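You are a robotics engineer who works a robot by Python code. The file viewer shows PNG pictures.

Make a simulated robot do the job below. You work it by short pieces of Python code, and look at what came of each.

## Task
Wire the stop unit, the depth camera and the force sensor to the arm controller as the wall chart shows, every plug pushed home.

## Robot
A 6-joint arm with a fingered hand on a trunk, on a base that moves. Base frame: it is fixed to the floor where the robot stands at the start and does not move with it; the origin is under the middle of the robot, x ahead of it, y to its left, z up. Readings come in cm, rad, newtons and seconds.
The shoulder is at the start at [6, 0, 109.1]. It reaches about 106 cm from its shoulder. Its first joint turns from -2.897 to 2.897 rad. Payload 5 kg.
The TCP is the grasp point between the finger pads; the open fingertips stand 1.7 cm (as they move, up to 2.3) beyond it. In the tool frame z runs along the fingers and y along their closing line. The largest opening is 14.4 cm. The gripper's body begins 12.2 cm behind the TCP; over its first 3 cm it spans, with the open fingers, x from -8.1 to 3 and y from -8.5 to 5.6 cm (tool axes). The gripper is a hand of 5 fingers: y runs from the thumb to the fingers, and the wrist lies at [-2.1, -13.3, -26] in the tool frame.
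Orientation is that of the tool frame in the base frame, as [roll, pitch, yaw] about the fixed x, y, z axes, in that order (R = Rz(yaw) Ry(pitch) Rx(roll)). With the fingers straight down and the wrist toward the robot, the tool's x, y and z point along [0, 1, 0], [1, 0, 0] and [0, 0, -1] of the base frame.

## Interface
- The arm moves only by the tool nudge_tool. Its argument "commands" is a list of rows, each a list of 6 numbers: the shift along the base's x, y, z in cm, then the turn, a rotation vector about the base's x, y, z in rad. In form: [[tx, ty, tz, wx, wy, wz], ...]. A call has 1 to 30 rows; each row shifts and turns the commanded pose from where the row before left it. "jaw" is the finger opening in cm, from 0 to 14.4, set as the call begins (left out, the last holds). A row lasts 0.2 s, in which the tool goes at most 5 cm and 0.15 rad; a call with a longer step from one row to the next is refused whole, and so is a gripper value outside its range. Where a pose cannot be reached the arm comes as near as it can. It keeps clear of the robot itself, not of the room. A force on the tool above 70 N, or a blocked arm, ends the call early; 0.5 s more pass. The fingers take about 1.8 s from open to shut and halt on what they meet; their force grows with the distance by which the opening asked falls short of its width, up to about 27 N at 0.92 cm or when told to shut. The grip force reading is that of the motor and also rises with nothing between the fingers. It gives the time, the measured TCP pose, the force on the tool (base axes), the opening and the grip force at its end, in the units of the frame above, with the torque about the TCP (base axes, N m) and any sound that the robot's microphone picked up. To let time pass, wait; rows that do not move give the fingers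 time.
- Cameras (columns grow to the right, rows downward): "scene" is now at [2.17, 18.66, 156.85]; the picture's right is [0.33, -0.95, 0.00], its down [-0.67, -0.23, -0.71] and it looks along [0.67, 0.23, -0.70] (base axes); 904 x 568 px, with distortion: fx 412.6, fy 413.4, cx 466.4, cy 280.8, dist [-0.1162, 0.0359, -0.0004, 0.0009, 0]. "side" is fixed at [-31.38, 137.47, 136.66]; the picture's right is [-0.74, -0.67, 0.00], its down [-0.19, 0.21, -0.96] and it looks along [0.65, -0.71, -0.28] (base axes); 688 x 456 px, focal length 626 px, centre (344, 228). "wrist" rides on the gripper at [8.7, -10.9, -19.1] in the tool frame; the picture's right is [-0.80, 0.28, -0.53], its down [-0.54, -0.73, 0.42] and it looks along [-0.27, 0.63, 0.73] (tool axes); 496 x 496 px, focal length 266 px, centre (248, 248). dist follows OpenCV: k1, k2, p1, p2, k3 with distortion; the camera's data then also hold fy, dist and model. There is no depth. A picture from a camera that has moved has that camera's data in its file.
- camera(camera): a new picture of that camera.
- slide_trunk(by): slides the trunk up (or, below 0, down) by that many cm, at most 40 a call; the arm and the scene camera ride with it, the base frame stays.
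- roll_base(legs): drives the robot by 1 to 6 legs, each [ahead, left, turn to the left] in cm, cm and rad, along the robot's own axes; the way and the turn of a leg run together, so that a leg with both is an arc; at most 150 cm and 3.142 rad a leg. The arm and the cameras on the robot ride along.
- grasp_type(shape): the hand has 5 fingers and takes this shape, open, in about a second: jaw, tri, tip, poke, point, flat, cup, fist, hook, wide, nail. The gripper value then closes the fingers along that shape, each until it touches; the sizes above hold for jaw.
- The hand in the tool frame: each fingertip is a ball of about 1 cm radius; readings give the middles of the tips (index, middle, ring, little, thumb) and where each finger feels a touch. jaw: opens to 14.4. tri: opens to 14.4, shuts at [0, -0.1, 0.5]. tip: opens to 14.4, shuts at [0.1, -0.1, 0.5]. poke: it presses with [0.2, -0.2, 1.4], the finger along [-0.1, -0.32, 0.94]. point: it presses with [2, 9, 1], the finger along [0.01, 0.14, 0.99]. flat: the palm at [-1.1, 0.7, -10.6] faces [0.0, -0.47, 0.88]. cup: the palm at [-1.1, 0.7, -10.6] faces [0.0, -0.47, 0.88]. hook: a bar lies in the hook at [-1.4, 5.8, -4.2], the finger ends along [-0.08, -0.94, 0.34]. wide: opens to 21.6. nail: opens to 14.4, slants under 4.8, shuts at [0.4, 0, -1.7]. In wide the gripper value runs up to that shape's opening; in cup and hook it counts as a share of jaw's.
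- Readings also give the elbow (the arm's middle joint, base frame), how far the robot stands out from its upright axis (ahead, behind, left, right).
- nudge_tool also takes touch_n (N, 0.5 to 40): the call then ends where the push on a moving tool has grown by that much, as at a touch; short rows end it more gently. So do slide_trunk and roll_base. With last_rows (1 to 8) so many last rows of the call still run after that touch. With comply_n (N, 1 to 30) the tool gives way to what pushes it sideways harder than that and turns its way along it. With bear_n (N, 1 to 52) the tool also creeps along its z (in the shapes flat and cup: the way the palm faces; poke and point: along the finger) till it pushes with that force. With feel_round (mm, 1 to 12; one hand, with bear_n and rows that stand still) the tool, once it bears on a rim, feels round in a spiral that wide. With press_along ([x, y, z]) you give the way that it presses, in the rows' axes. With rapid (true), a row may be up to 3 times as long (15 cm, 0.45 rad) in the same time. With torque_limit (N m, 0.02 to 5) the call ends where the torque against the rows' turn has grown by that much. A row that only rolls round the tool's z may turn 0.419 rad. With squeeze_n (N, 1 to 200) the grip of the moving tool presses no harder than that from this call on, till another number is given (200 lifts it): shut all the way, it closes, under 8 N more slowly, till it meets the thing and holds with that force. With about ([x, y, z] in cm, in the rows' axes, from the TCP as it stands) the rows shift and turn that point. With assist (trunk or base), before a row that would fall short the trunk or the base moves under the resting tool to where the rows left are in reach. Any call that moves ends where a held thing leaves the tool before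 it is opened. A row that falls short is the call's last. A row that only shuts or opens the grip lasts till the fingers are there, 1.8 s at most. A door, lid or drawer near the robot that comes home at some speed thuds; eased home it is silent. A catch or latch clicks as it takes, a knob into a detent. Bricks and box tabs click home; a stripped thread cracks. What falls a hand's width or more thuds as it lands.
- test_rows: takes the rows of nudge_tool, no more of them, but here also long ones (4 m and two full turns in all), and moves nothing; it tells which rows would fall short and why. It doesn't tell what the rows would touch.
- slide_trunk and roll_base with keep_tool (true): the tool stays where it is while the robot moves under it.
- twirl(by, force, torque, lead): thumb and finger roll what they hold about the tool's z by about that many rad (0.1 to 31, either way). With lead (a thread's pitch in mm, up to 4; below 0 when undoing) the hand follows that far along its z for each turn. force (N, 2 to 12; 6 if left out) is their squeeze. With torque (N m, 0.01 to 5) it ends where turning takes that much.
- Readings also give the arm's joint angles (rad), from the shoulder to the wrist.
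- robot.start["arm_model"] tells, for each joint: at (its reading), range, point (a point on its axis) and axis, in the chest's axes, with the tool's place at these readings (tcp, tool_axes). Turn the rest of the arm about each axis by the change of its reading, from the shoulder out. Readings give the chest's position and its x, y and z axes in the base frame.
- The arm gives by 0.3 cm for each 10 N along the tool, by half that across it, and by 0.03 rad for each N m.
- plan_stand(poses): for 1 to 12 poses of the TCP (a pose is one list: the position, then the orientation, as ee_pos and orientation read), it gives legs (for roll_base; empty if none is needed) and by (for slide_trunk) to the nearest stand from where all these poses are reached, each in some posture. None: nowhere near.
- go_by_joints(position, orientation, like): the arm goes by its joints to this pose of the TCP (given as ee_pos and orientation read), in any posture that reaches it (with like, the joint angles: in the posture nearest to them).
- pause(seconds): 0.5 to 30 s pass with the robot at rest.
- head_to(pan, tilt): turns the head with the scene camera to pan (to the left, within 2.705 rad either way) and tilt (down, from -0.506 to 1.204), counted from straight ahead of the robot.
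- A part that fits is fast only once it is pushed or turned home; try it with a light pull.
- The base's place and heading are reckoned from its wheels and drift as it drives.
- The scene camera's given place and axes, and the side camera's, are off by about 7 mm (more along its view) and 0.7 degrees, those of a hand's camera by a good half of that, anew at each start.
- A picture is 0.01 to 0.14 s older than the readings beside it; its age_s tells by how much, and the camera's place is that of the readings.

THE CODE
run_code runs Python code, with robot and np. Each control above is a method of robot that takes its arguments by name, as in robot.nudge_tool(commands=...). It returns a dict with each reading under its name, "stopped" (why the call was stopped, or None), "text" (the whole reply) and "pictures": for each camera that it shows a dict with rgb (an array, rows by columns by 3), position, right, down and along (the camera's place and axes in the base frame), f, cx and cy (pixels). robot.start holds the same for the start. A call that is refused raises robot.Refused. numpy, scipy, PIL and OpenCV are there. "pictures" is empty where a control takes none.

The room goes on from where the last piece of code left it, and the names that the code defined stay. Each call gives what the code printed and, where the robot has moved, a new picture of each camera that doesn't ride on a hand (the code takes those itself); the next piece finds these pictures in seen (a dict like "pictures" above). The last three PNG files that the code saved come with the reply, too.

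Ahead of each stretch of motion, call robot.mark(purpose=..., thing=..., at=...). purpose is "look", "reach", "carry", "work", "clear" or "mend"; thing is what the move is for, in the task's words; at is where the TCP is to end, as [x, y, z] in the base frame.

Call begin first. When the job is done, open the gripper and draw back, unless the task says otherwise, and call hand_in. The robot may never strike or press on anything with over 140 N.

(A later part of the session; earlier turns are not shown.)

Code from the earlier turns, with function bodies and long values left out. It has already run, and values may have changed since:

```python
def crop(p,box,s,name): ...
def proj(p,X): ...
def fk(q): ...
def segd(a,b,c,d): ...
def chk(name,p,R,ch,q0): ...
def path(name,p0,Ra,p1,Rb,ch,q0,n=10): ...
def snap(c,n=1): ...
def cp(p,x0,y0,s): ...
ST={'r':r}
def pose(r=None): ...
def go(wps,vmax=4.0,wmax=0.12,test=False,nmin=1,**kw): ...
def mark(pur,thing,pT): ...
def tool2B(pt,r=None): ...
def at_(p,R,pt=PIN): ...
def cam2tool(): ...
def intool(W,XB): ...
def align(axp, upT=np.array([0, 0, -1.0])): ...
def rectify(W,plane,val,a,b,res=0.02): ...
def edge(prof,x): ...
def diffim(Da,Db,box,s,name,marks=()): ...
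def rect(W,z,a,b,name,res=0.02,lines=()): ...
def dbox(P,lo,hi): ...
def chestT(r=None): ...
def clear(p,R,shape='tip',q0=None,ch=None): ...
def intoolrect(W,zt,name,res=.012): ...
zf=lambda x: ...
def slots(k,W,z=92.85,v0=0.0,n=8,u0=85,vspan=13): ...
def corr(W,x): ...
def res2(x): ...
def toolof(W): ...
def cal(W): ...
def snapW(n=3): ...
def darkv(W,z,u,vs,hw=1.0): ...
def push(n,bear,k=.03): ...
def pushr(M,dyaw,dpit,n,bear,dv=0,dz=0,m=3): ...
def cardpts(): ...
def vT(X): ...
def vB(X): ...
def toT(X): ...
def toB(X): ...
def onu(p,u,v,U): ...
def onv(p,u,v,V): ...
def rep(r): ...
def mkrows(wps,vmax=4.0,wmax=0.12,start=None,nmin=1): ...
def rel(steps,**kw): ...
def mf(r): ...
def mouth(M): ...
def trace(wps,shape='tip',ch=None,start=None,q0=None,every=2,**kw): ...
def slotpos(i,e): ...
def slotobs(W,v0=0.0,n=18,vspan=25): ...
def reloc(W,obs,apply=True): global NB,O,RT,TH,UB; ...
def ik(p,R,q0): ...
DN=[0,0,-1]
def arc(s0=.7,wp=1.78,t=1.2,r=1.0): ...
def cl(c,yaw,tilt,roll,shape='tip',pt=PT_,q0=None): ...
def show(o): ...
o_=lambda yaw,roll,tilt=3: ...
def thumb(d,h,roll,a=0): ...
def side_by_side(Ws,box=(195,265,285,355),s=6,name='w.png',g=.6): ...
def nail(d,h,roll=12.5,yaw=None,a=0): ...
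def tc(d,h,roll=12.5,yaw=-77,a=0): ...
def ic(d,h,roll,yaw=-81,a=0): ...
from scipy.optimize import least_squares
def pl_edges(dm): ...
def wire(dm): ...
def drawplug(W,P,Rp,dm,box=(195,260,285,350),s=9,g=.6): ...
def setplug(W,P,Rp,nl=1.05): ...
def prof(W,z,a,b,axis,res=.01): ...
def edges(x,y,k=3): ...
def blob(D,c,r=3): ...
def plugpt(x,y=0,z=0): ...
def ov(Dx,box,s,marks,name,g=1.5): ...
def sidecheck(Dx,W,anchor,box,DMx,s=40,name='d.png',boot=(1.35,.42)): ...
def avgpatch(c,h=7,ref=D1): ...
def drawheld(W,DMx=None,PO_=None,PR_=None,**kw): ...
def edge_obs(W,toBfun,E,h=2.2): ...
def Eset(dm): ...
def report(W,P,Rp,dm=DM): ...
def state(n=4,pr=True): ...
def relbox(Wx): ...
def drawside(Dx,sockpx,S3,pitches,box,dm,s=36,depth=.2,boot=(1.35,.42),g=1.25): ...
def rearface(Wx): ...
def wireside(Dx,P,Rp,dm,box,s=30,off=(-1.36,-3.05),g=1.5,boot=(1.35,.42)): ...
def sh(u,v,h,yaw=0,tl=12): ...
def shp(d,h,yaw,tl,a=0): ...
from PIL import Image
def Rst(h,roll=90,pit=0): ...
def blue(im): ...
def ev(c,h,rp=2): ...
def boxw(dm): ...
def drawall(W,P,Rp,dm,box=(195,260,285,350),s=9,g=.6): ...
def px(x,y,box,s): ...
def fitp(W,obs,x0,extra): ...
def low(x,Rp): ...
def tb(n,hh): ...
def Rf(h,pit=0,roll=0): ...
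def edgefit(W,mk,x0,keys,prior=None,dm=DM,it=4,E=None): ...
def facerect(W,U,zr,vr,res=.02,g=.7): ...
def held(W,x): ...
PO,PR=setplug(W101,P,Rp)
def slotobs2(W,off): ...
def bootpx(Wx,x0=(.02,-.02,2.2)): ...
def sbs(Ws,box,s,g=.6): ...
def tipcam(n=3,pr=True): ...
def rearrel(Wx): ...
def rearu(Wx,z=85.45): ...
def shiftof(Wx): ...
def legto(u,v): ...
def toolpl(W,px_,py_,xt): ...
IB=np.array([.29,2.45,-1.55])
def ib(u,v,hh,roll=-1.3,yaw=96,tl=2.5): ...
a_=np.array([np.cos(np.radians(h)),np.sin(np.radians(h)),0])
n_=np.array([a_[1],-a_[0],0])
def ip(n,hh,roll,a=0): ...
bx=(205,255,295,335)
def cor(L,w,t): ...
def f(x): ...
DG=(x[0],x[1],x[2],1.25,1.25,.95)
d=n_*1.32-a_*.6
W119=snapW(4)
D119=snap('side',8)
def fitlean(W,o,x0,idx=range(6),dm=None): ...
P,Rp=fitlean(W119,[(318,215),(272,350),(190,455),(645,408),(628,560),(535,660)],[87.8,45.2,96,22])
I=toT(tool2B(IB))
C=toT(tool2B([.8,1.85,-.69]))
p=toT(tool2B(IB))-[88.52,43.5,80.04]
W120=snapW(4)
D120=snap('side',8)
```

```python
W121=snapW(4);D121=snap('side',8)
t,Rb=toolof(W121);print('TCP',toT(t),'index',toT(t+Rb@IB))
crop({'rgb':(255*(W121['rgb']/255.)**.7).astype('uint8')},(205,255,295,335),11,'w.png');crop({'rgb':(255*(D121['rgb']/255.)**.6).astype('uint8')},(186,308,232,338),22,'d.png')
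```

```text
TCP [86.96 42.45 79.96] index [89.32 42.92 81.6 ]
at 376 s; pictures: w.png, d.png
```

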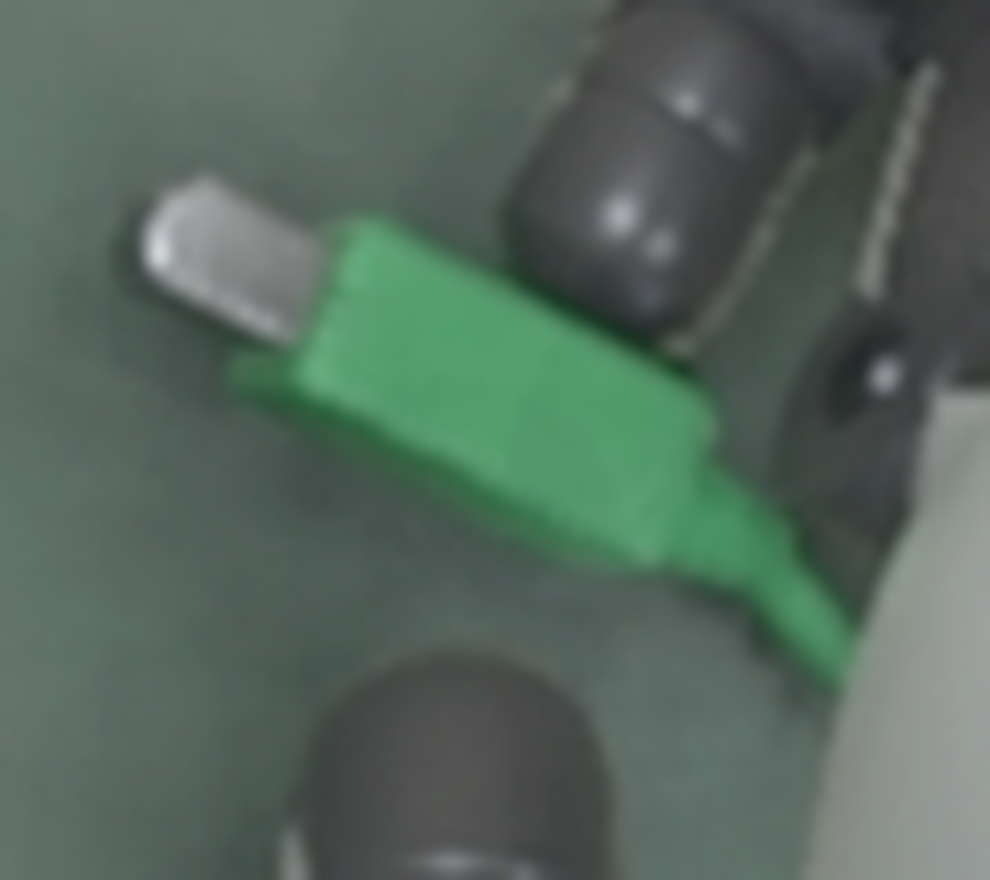

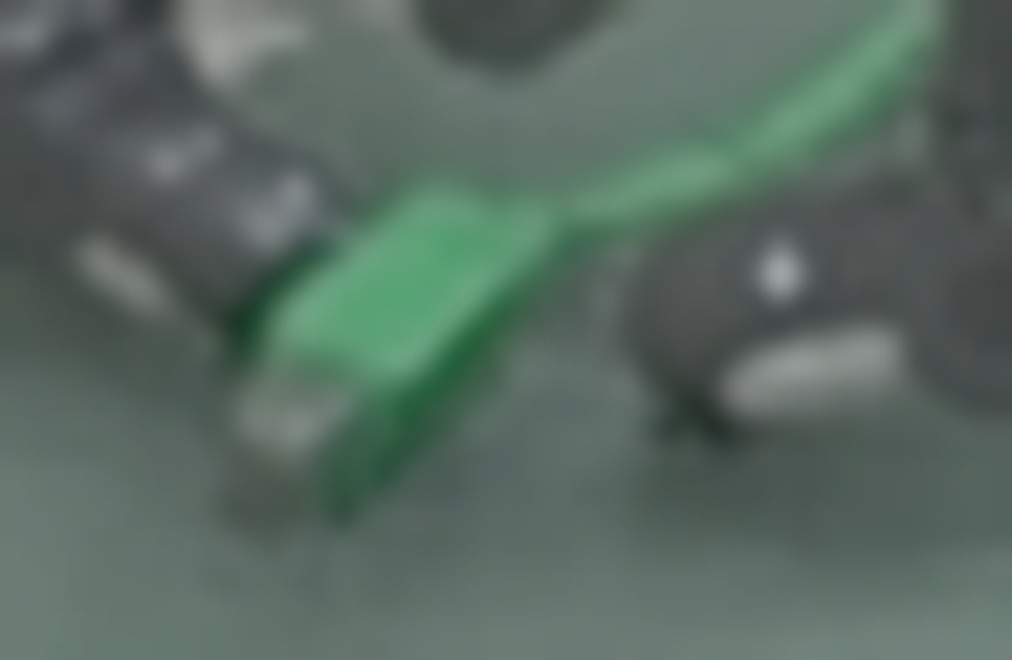

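```python
def fitc(W,C,o,x0,dm=None,box=None,s_=11):
    dm=dm or DG;C=np.array(C,float)*[dm[0],dm[1]/2,dm[2]/2]
    def mk(x):
        ro=np.radians(x[3]);return np.array([x[0],x[1],80.04+dm[2]/2*abs(np.cos(ro))+dm[1]/2*abs(np.sin(ro))]),Rf(x[2],0,x[3])
    def f(x):
        P,Rp=mk(x);return (proj(W,toB(C@Rp.T+P))-np.array([px(*q,box or bx,s_) for q in o])).ravel()
    s=least_squares(f,x0);print(s.x,s.fun.round(1));return mk(s.x)
P,Rp=fitc(W121,[(0,1,1),(0,1,-1),(0,-1,-1),(-1,1,1),(-1,1,-1)],[(368,208),(293,382),(222,378),(724,403),(660,570)],[87.5,45,96,65])
Image.fromarray(drawall(W121,P,Rp,DG,box=bx,s=11)).save('w.png')
I=toT(t+Rb@IB);pv=P+Rp@[-2,-DG[1]/2,-DG[2]/2];print('index in plug',Rp.T@(I-P),'pivot',pv,'index n,h',(I-pv)@n_,I[2]-80.04)
```

```text
[87.36 44.88 99.63 66.72] [-0.5  0.7 -0.2 -0.7 -0.  -0.1  0.2  0.5  0.4 -0.5]
index in plug [-2.26 -0.11  1.71] pivot [87.44 42.86 80.04] index n,h 1.8784165982273544 1.564475221288106
at 376 s; pictures: w.png
```

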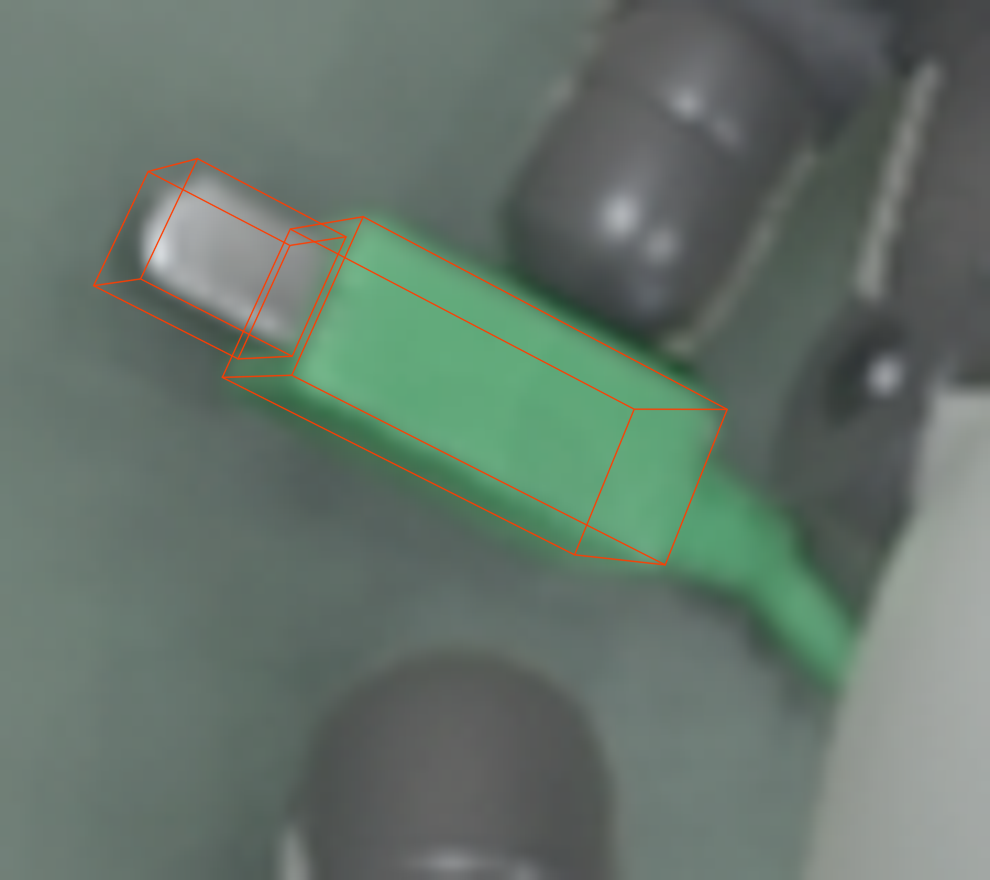

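```python
r=rep(robot.pause(seconds=.5))
h=97;a_=np.array([np.cos(np.radians(h)),np.sin(np.radians(h)),0]);n_=np.array([a_[1],-a_[0],0])
I0=toT(tool2B(IB));PV=I0-1.88*n_-[0,0,1.56];print(I0,PV)
def ip(n,hh,yaw=93,a=0,roll=-1.3): return at_(PV+n*n_+a*a_+[0,0,hh],o_(yaw,roll,2.5),IB)
mark('mend','roll the rear green plug flat again',ip(.55,1.88)[0])
r=go([ip(1.9,1.35,95.5),ip(1.83,1.2,94.5),ip(1.52,1.5,93.5),ip(1.26,1.7),ip(.96,1.83),ip(.5,1.86)],vmax=.25,wmax=.04,touch_n=5)
p=toT(tool2B(IB))-PV;print('index n,a,h',p@n_,p@a_,p[2])
W122=snapW(4);D122=snap('side',8)
crop({'rgb':(255*(W122['rgb']/255.)**.7).astype('uint8')},(205,255,295,335),11,'w.png');crop({'rgb':(255*(D122['rgb']/255.)**.6).astype('uint8')},(190,305,260,342),15,'d.png')
```

```text
t 377.0 TCP [87.02 42.67 80.02] yaw 96.3 z [ 0.03  0.05 -1.  ] F [-0.02 -0.73  0.2 ] M [-0.04  0.   -0.01] w 2.84 g 0.0
   tips [0.34, 2.42, -1.6] [0.33, -2.5, -1.88] = [89.33 43.2  81.72] [84.44 42.64 81.82] q [-0.712, 1.154, 0.0, 1.1, -0.658, 0.297, 0.738]
[89.37 43.15 81.67] [87.5  42.92 80.11]
t 379.3 TCP [85.74 42.62 80.4 ] yaw 93.2 z [ 0.02  0.05 -1.  ] F [ 0.94  0.33 -0.7 ] M [-0.    0.02 -0.01] w 2.83 g 0.1
   tips [0.34, 2.42, -1.6] [0.33, -2.5, -1.88] = [88.11 43.02 82.07] [83.19 42.72 82.24] q [-0.73, 1.115, 0.0, 1.157, -0.775, 0.323, 0.895]
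   > touch: [-, -, -, -, [-0.58, -6.17, -1.69]]
index n,a,h 0.6409403831897391 -0.025237466176792702 1.9046341079960456
at 379 s; pictures: scene, side, w.png, d.png
```

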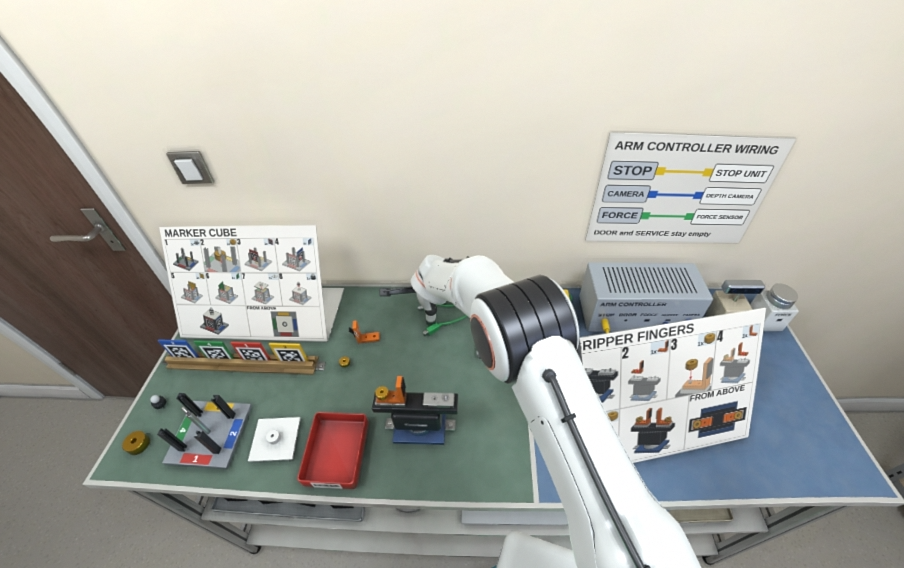

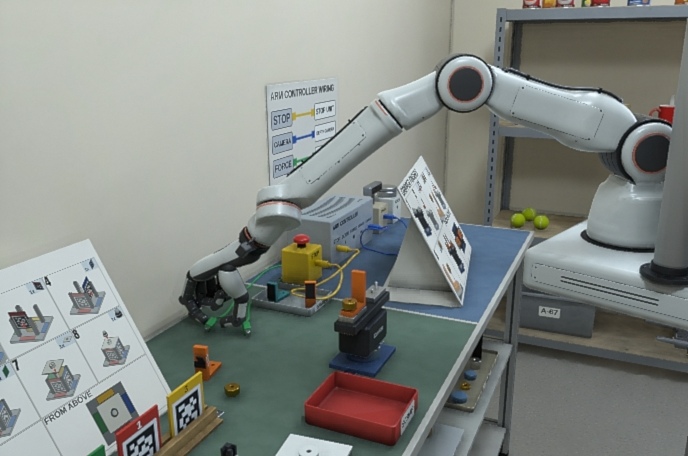

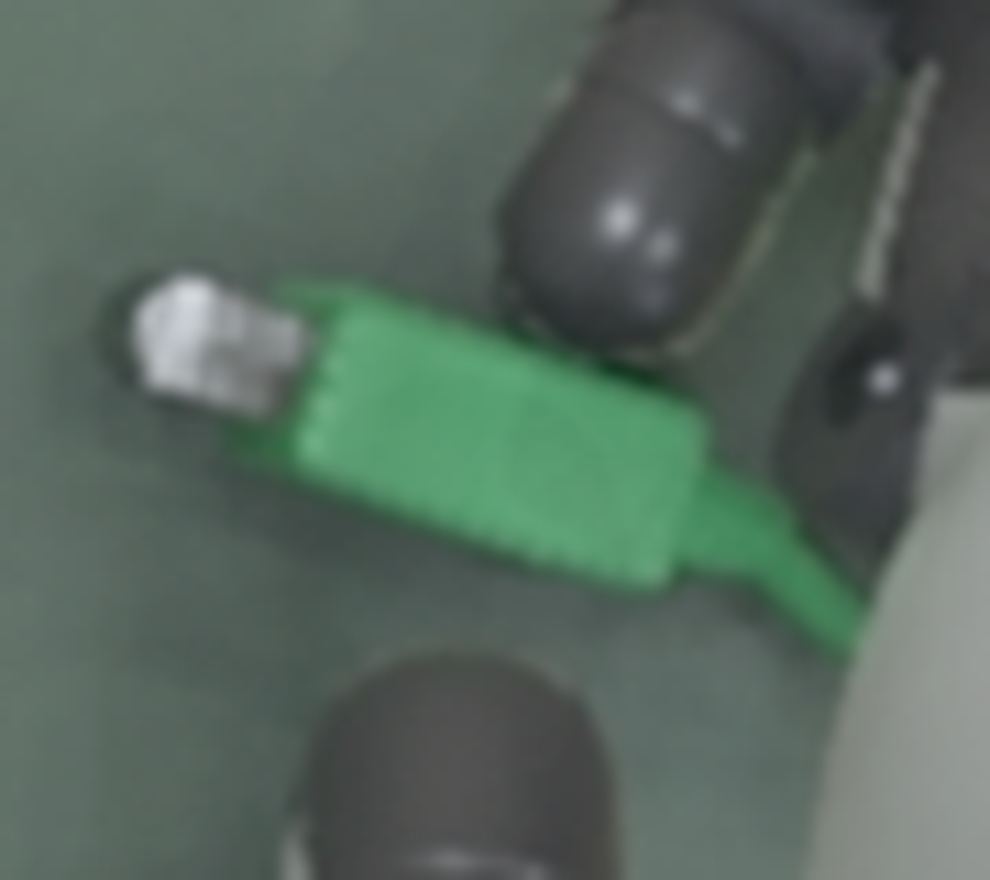

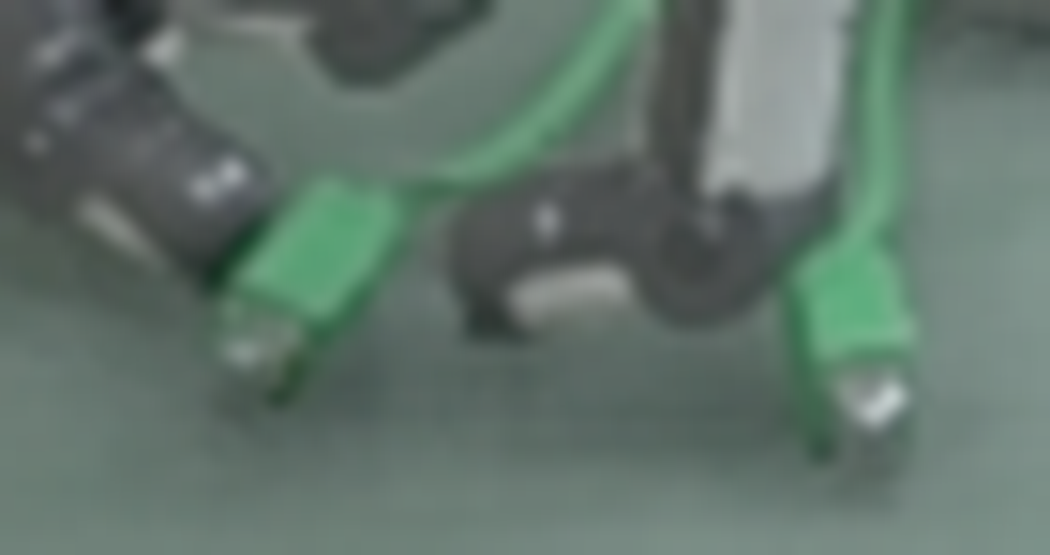

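```python
P,Rp=fitc(W122,[(0,1,1),(0,1,-1),(0,-1,-1),(0,-1,1),(-1,1,1),(-1,1,-1)],[(352,285),(293,468),(222,452),(272,288),(712,415),(662,593)],[86,45,105,60])
t,Rb=toolof(W122);I=toT(t+Rb@IB);pv=P+Rp@[-2.1,-DG[1]/2,-DG[2]/2];a2=Rp[:,0];n2=np.array([a2[1],-a2[0],0]);print('index in plug',Rp.T@(I-P),'pivot',pv,'index n,h',(I-pv)@n2,I[2]-80.04, 'pose diff',toT(t)-pose()[0])
rect(W122,81.3,(74,92),(34,50),'r.png',res=.02)
```

```text
[ 85.97  44.79 105.28  65.66] [-0.5  0.7  0.1 -0.7 -0.4 -0.5 -0.4  0.1  0.4  0.9  0.9 -0.7]
index in plug [-2.29  0.2   1.89] pivot [86.3  42.71 80.04] index n,h 1.8748565805645685 1.950775905418368 pose diff [ 0.01  0.04 -0.02]
at 379 s; pictures: r.png
```

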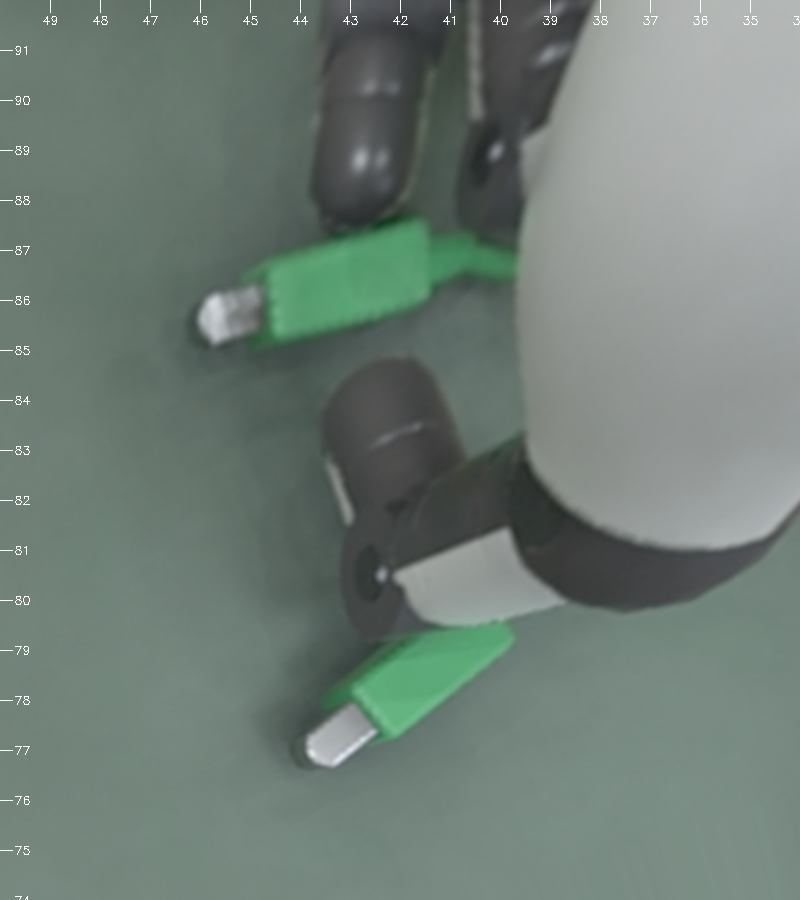

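```python
h=103;a_=np.array([np.cos(np.radians(h)),np.sin(np.radians(h)),0]);n_=np.array([a_[1],-a_[0],0]);PV=np.array([86.3,42.75,80.04])
r=go([ip(1.95,2.3,96,roll=-4),ip(1.9,2.6,99,roll=-7),ip(1.35,2.65,102,roll=-7),ip(.9,2.68,103,roll=-6),ip(.85,2.66,103,roll=1),ip(.8,2.62,103,roll=7)],vmax=.45,wmax=.05,touch_n=6)
p=toT(tool2B(IB))-PV;print('index n,a,h',p@n_,p@a_,p[2])
W123=snapW(3);D123=snap('side',6)
rect(W123,81.3,(74,92),(34,50),'r.png',res=.02)
crop({'rgb':(255*(W123['rgb']/255.)**.7).astype('uint8')},(205,255,295,335),11,'w.png');crop({'rgb':(255*(D123['rgb']/255.)**.6).astype('uint8')},(190,305,270,345),13,'d.png')
```

```text
t 382.3 TCP [84.4  42.01 81.31] yaw 102.6 z [-0.1   0.02 -0.99] F [-0.41  0.03 -1.  ] M [ 0.01  0.01 -0.02] w 2.79 g 0.0
   tips [0.34, 2.42, -1.6] [0.33, -2.5, -1.88] = [86.84 42.85 82.68] [82.1  41.74 83.44] q [-0.686, 1.126, 0.0, 1.068, -0.211, 0.461, 0.112]
index n,a,h 0.575313364854416 -0.0766768397118558 2.5846927626559335
at 382 s; pictures: scene, side, r.png, w.png, d.png
```

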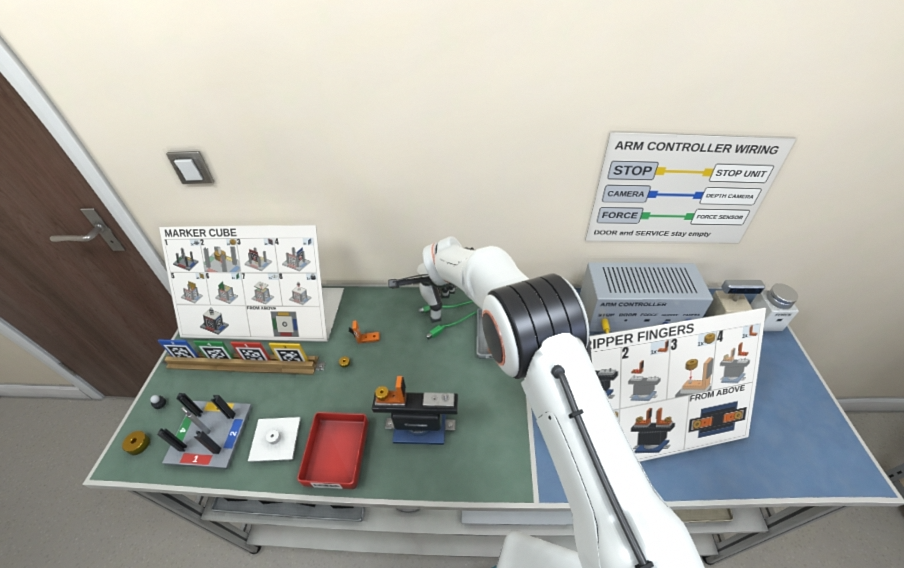

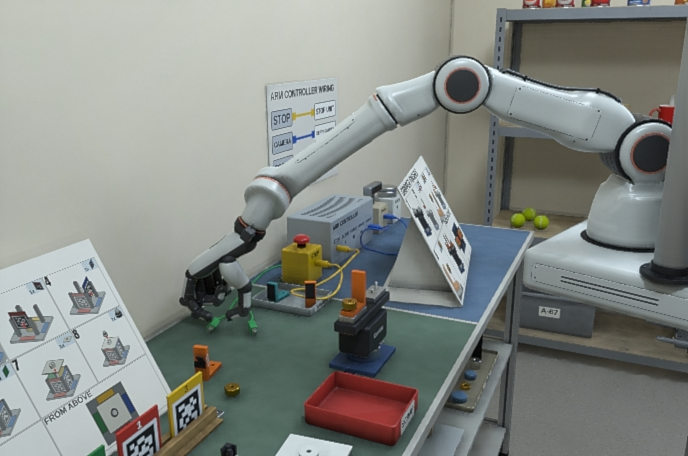

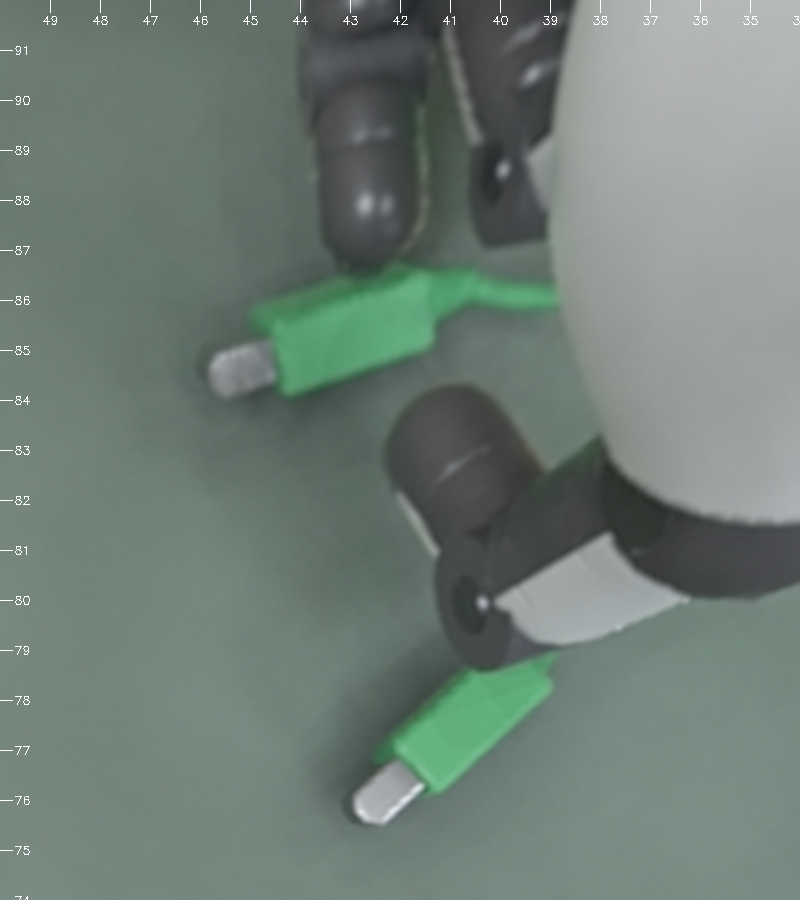

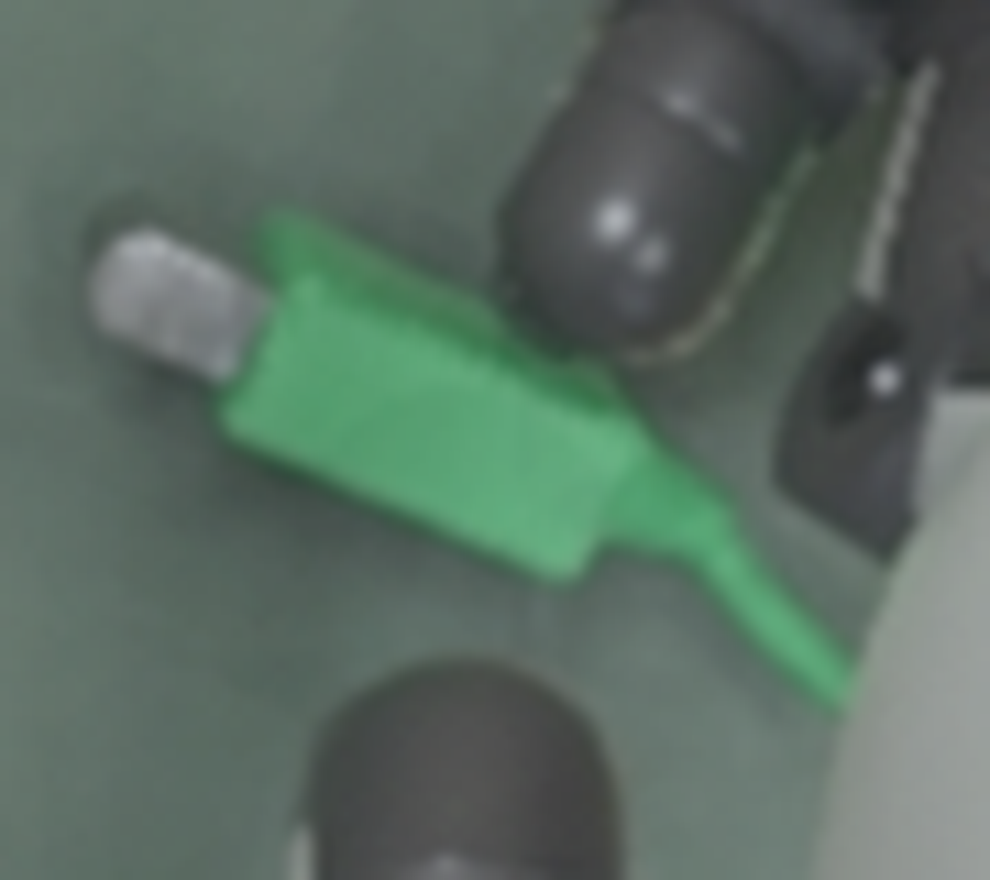

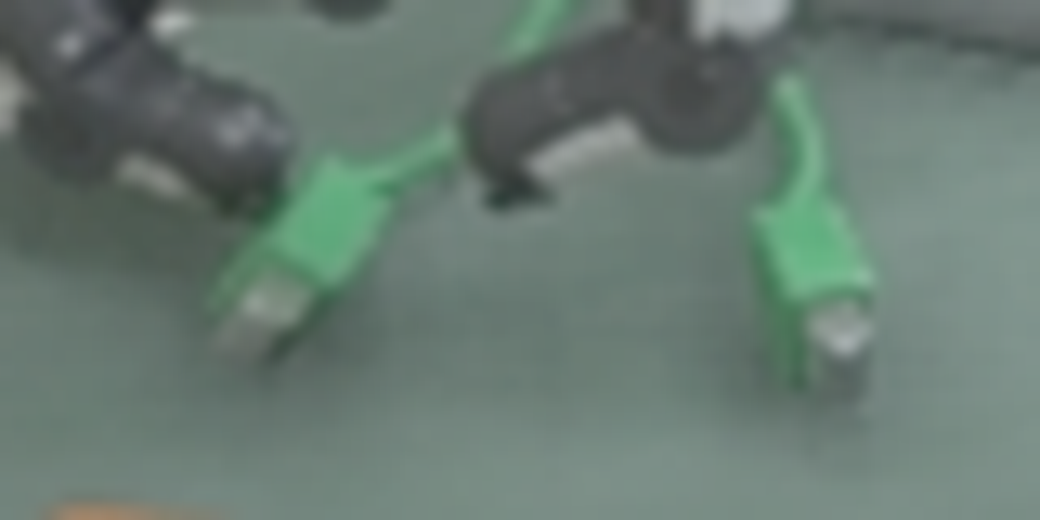

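```python
P,Rp=fitc(W123,[(0,1,1),(0,1,-1),(0,-1,1),(-1,1,1),(-1,1,-1)],[(300,268),(213,425),(265,203),(652,432),(570,590)],[85,44.6,108,52])
t,Rb=toolof(W123);I=toT(t+Rb@IB);pv=P+Rp@[-2.1,-DG[1]/2,-DG[2]/2];a2=Rp[:,0];n2=np.array([a2[1],-a2[0],0]);print('index in plug',Rp.T@(I-P),'pivot',pv,'index n,h',(I-pv)@n2,I[2]-80.04, 'pose diff',toT(t)-pose()[0])
Image.fromarray(drawall(W123,P,Rp,DG,box=bx,s=11)).save('w.png')
```

```text
[ 85.05  44.7  108.31  51.52] [-0.5  0.4  0.2 -0.9 -0.1  0.5  0.   1.   0.4 -1. ]
index in plug [-2.29  0.41  1.97] pivot [85.72 42.71 80.04] index n,h 1.2673425525238593 2.569422094580389 pose diff [ 0.1   0.13 -0.01]
at 382 s; pictures: w.png
```

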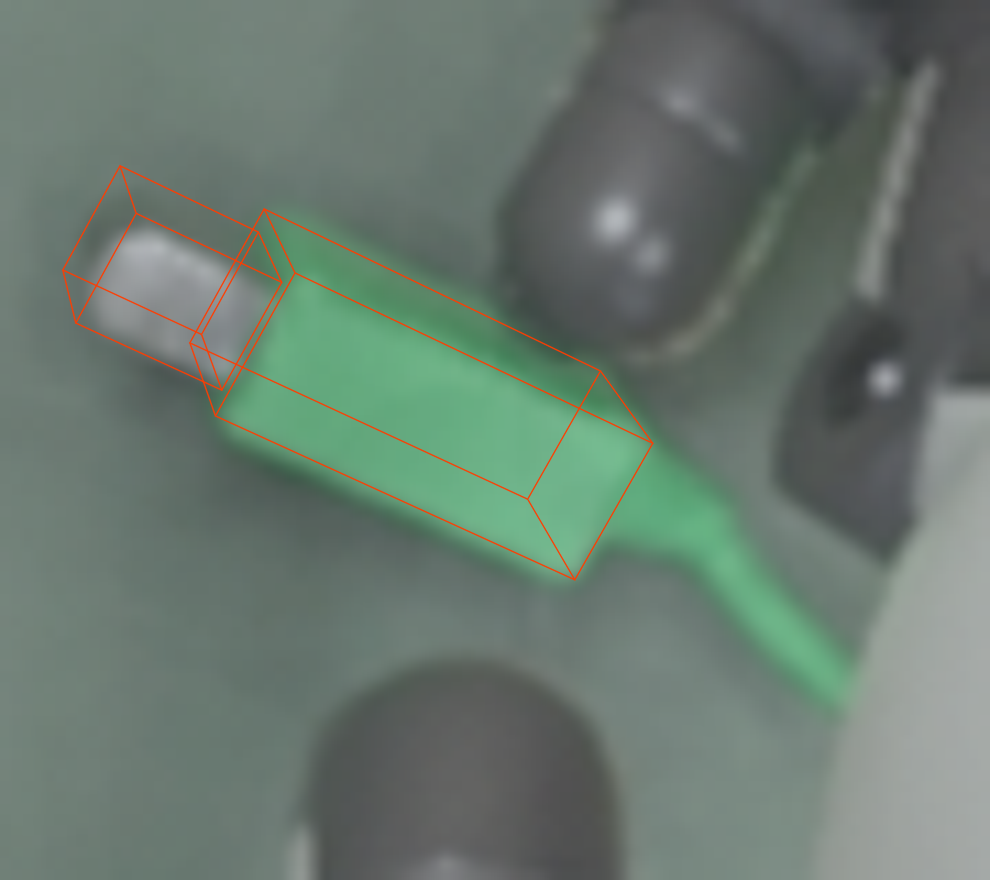

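```python
h=107;a_=np.array([np.cos(np.radians(h)),np.sin(np.radians(h)),0]);n_=np.array([a_[1],-a_[0],0])
I0=toT(tool2B(IB));PV=I0-1.27*n_-[0,0,2.57]
r=go([ip(1.0,2.52,105,roll=7.5),ip(.7,2.42,107,roll=8)],vmax=.2,wmax=.03,touch_n=4)
Da=snap('side',5)
r=rel([[0,0,0]],jaw=0,squeeze_n=5)
W124=snapW(3);D124=snap('side',6)
crop({'rgb':(255*(W124['rgb']/255.)**.7).astype('uint8')},(205,255,295,335),11,'w.png')
Image.fromarray(sbs([Da,D124],(195,305,250,340),13)).save('d.png')
```

```text
t 383.9 TCP [83.98 41.96 81.21] yaw 106.2 z [-0.14  0.01 -0.99] F [-1.52  0.48  0.5 ] M [ 0.    0.   -0.02] w 2.79 g 0.1
   tips [0.34, 2.42, -1.6] [0.33, -2.5, -1.88] = [86.41 42.96 82.49] [81.78 41.56 83.42] q [-0.674, 1.14, 0.0, 1.031, -0.113, 0.527, -0.073]
   > touch: [[0.79, 1.91, -0.53], -, -, -, -]
t 385.7 TCP [83.99 41.95 81.19] yaw 106.2 z [-0.14  0.01 -0.99] F [-0.51  0.37 -0.1 ] M [0.01 0.02 0.  ] w 0.0 g 5.2
   tips [0.53, 0.7, -1.45] [0.35, -1.11, -1.76] = [84.71 42.65 82.56] [83.08 41.96 83.1 ] q [-0.674, 1.14, 0.0, 1.031, -0.113, 0.527, -0.073]
at 386 s; pictures: scene, side, w.png, d.png
```

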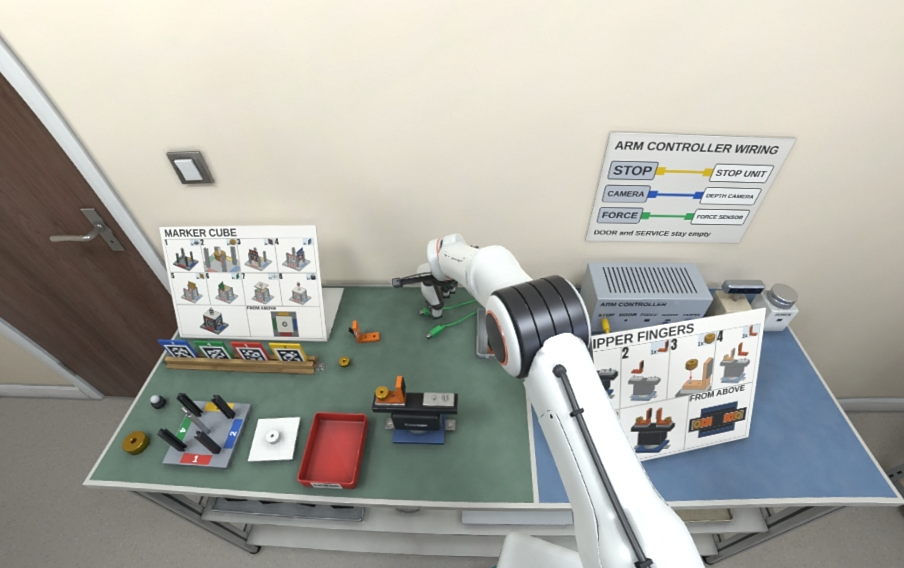

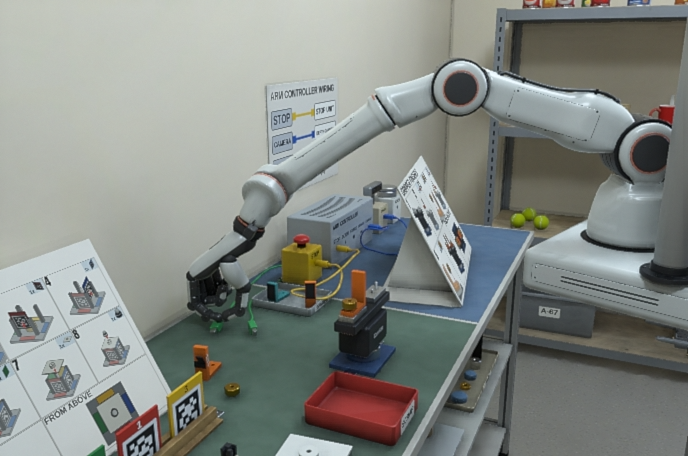

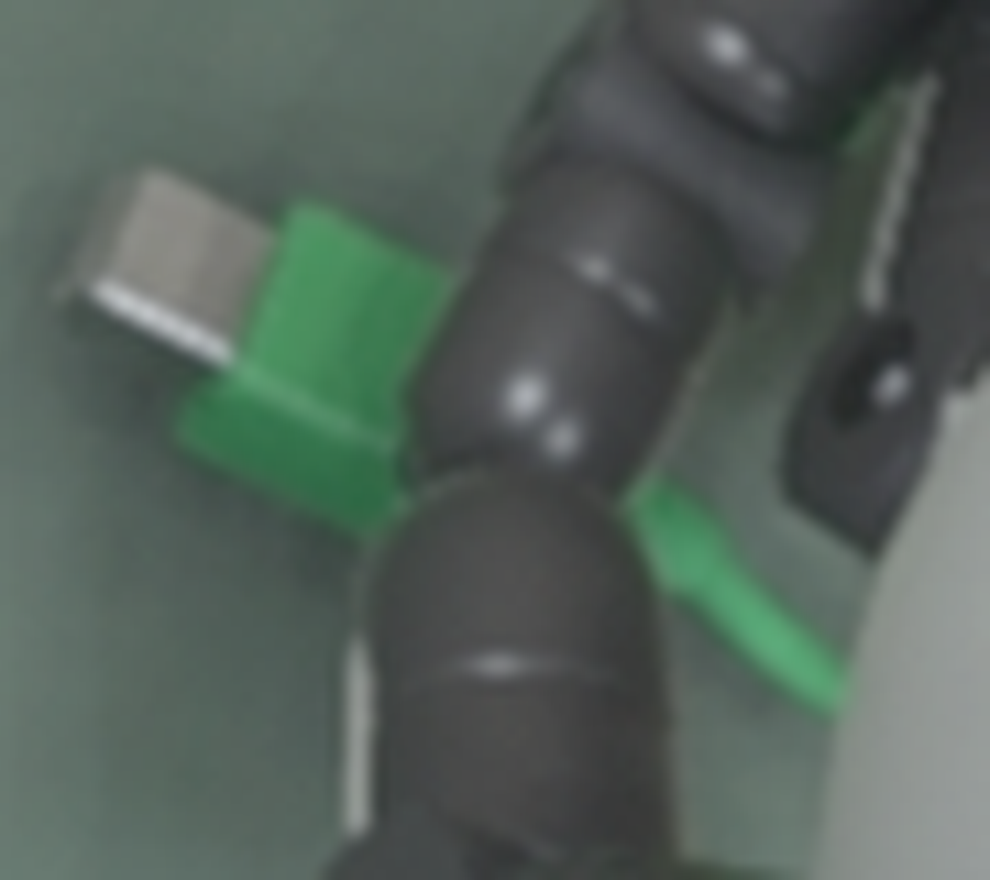

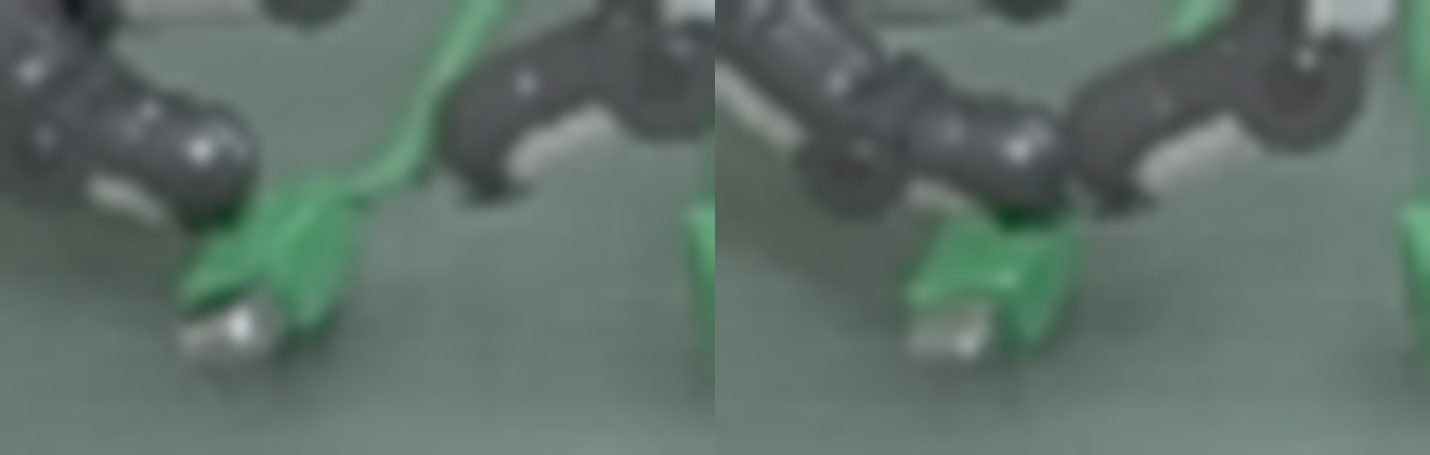

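```python
import inspect
W125=snapW(4)
D125=snap('side',4);S125=snap('scene',3)
crop(W125,(0,0,496,496),2,'w.png')
Image.fromarray(sbs([W125],bx,11)).save('w2.png')
a=np.array(Image.fromarray(S125['rgb']).resize((904,568)));b=np.zeros((568,688,3),np.uint8);b[:456]=D125['rgb']
Image.fromarray(np.concatenate([a,b],1)).save('s.png')
rep(ST['r'])
print(PO,PR)
```

```text
t 385.7 TCP [83.99 41.95 81.19] yaw 106.2 z [-0.14  0.01 -0.99] F [-0.51  0.37 -0.1 ] M [0.01 0.02 0.  ] w 0.0 g 5.2
   tips [0.53, 0.7, -1.45] [0.35, -1.11, -1.76] = [84.71 42.65 82.56] [83.08 41.96 83.1 ] q [-0.674, 1.14, 0.0, 1.031, -0.113, 0.527, -0.073]
[ 2.08 -0.12 -0.93] [[ 0.99  0.02  0.14]
 [ 0.02 -1.    0.03]
 [ 0.14 -0.02 -0.99]]
at 386 s; pictures: w.png, w2.png, s.png
```

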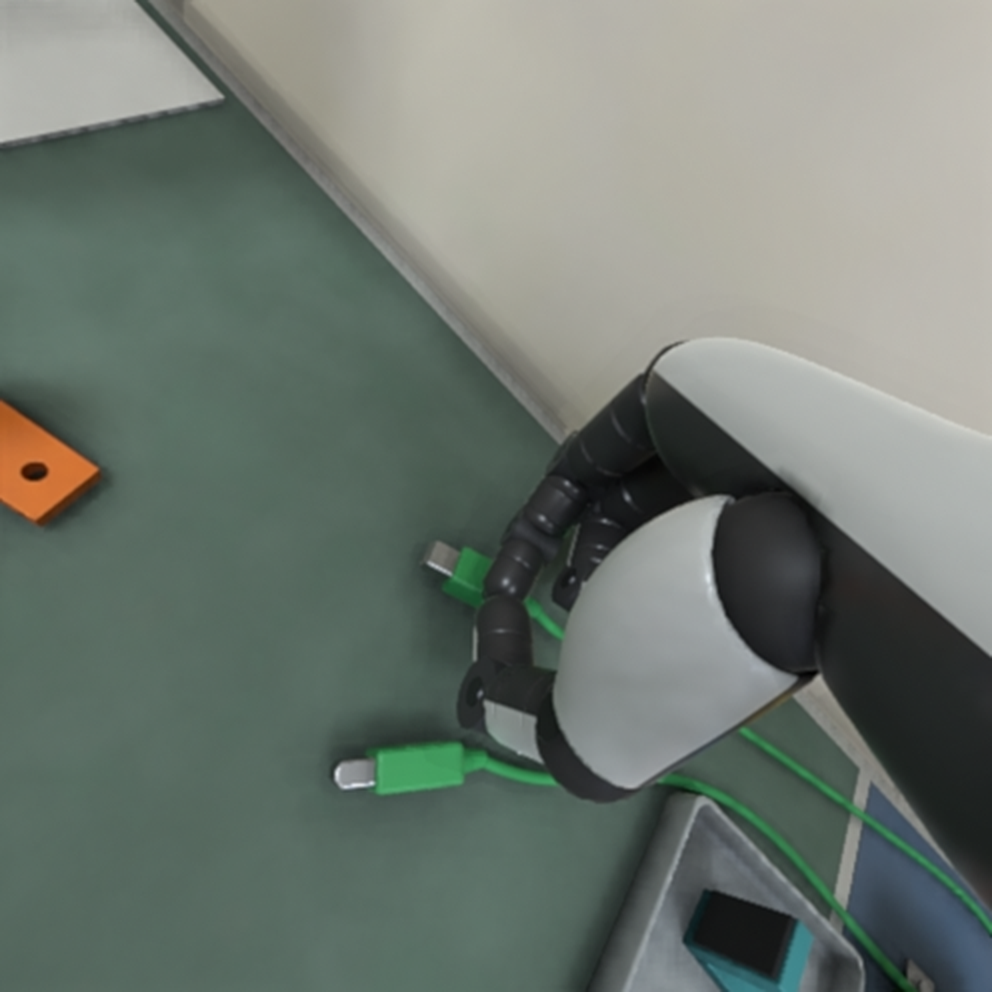

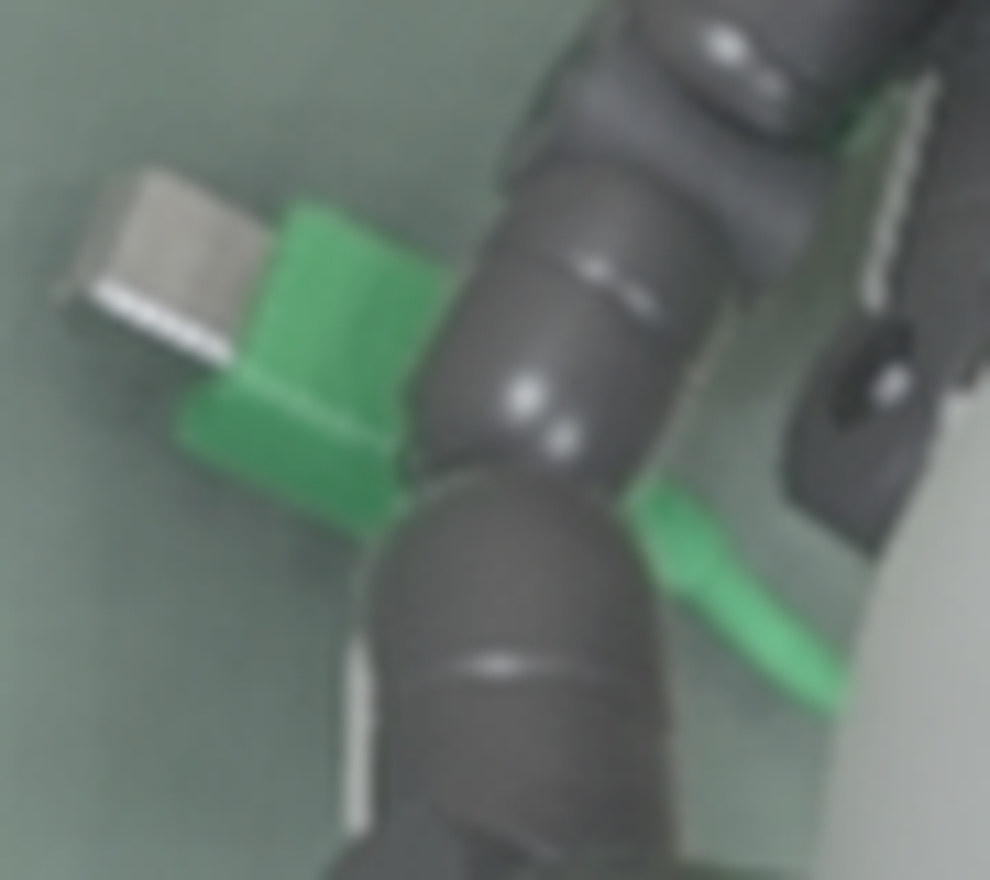

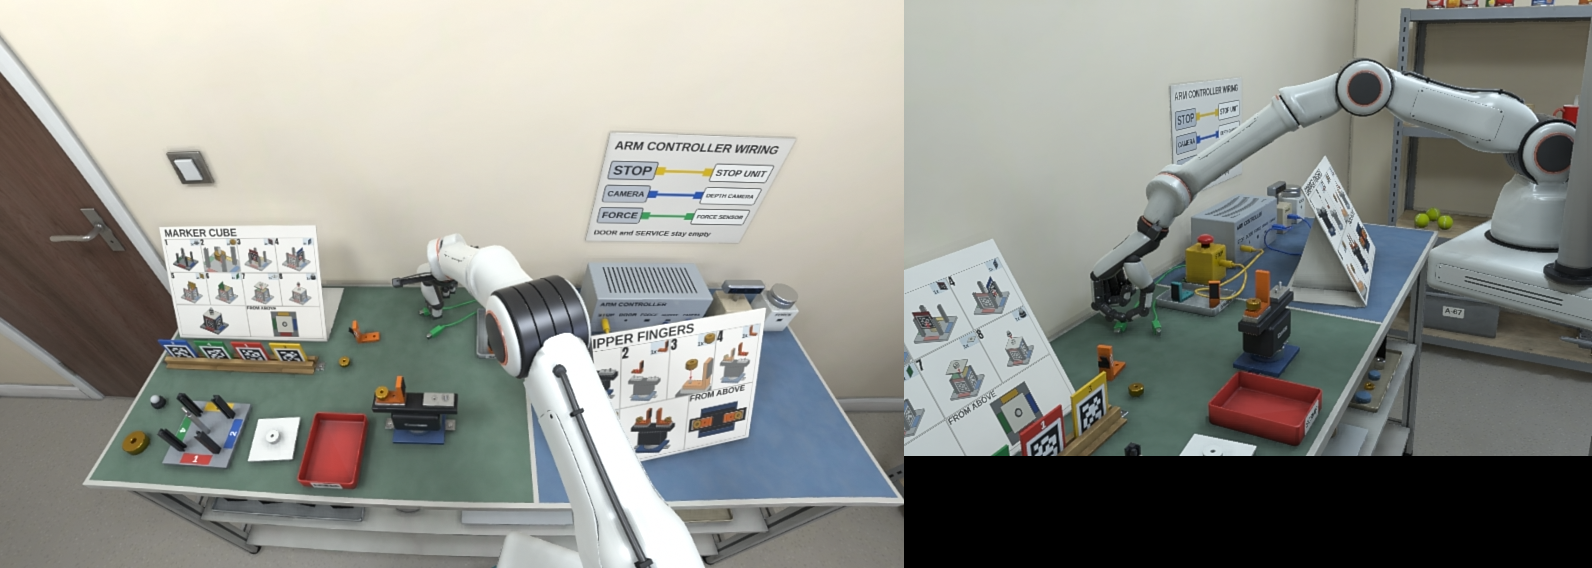

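```python
P,Rp=fitc(W125,[(0,-1,1),(0,1,1),(0,1,-1)],[(295,197),(230,368),(170,432)],[84.3,44.5,107,0])
print(P,Rp)
Image.fromarray(drawall(W125,P,Rp,DG,bx,11)).save('w2.png')
crop(D125,(195,295,245,345),18,'s.png')
```

```text
[ 84.46  44.4  109.16   9.11] [-0.1  0.1  0.5  0.2 -0.4 -0.3]
[84.46 44.4  80.79] [[-0.33 -0.93  0.15]
 [ 0.94 -0.32  0.05]
 [ 0.    0.16  0.99]]
at 386 s; pictures: w2.png, s.png
```

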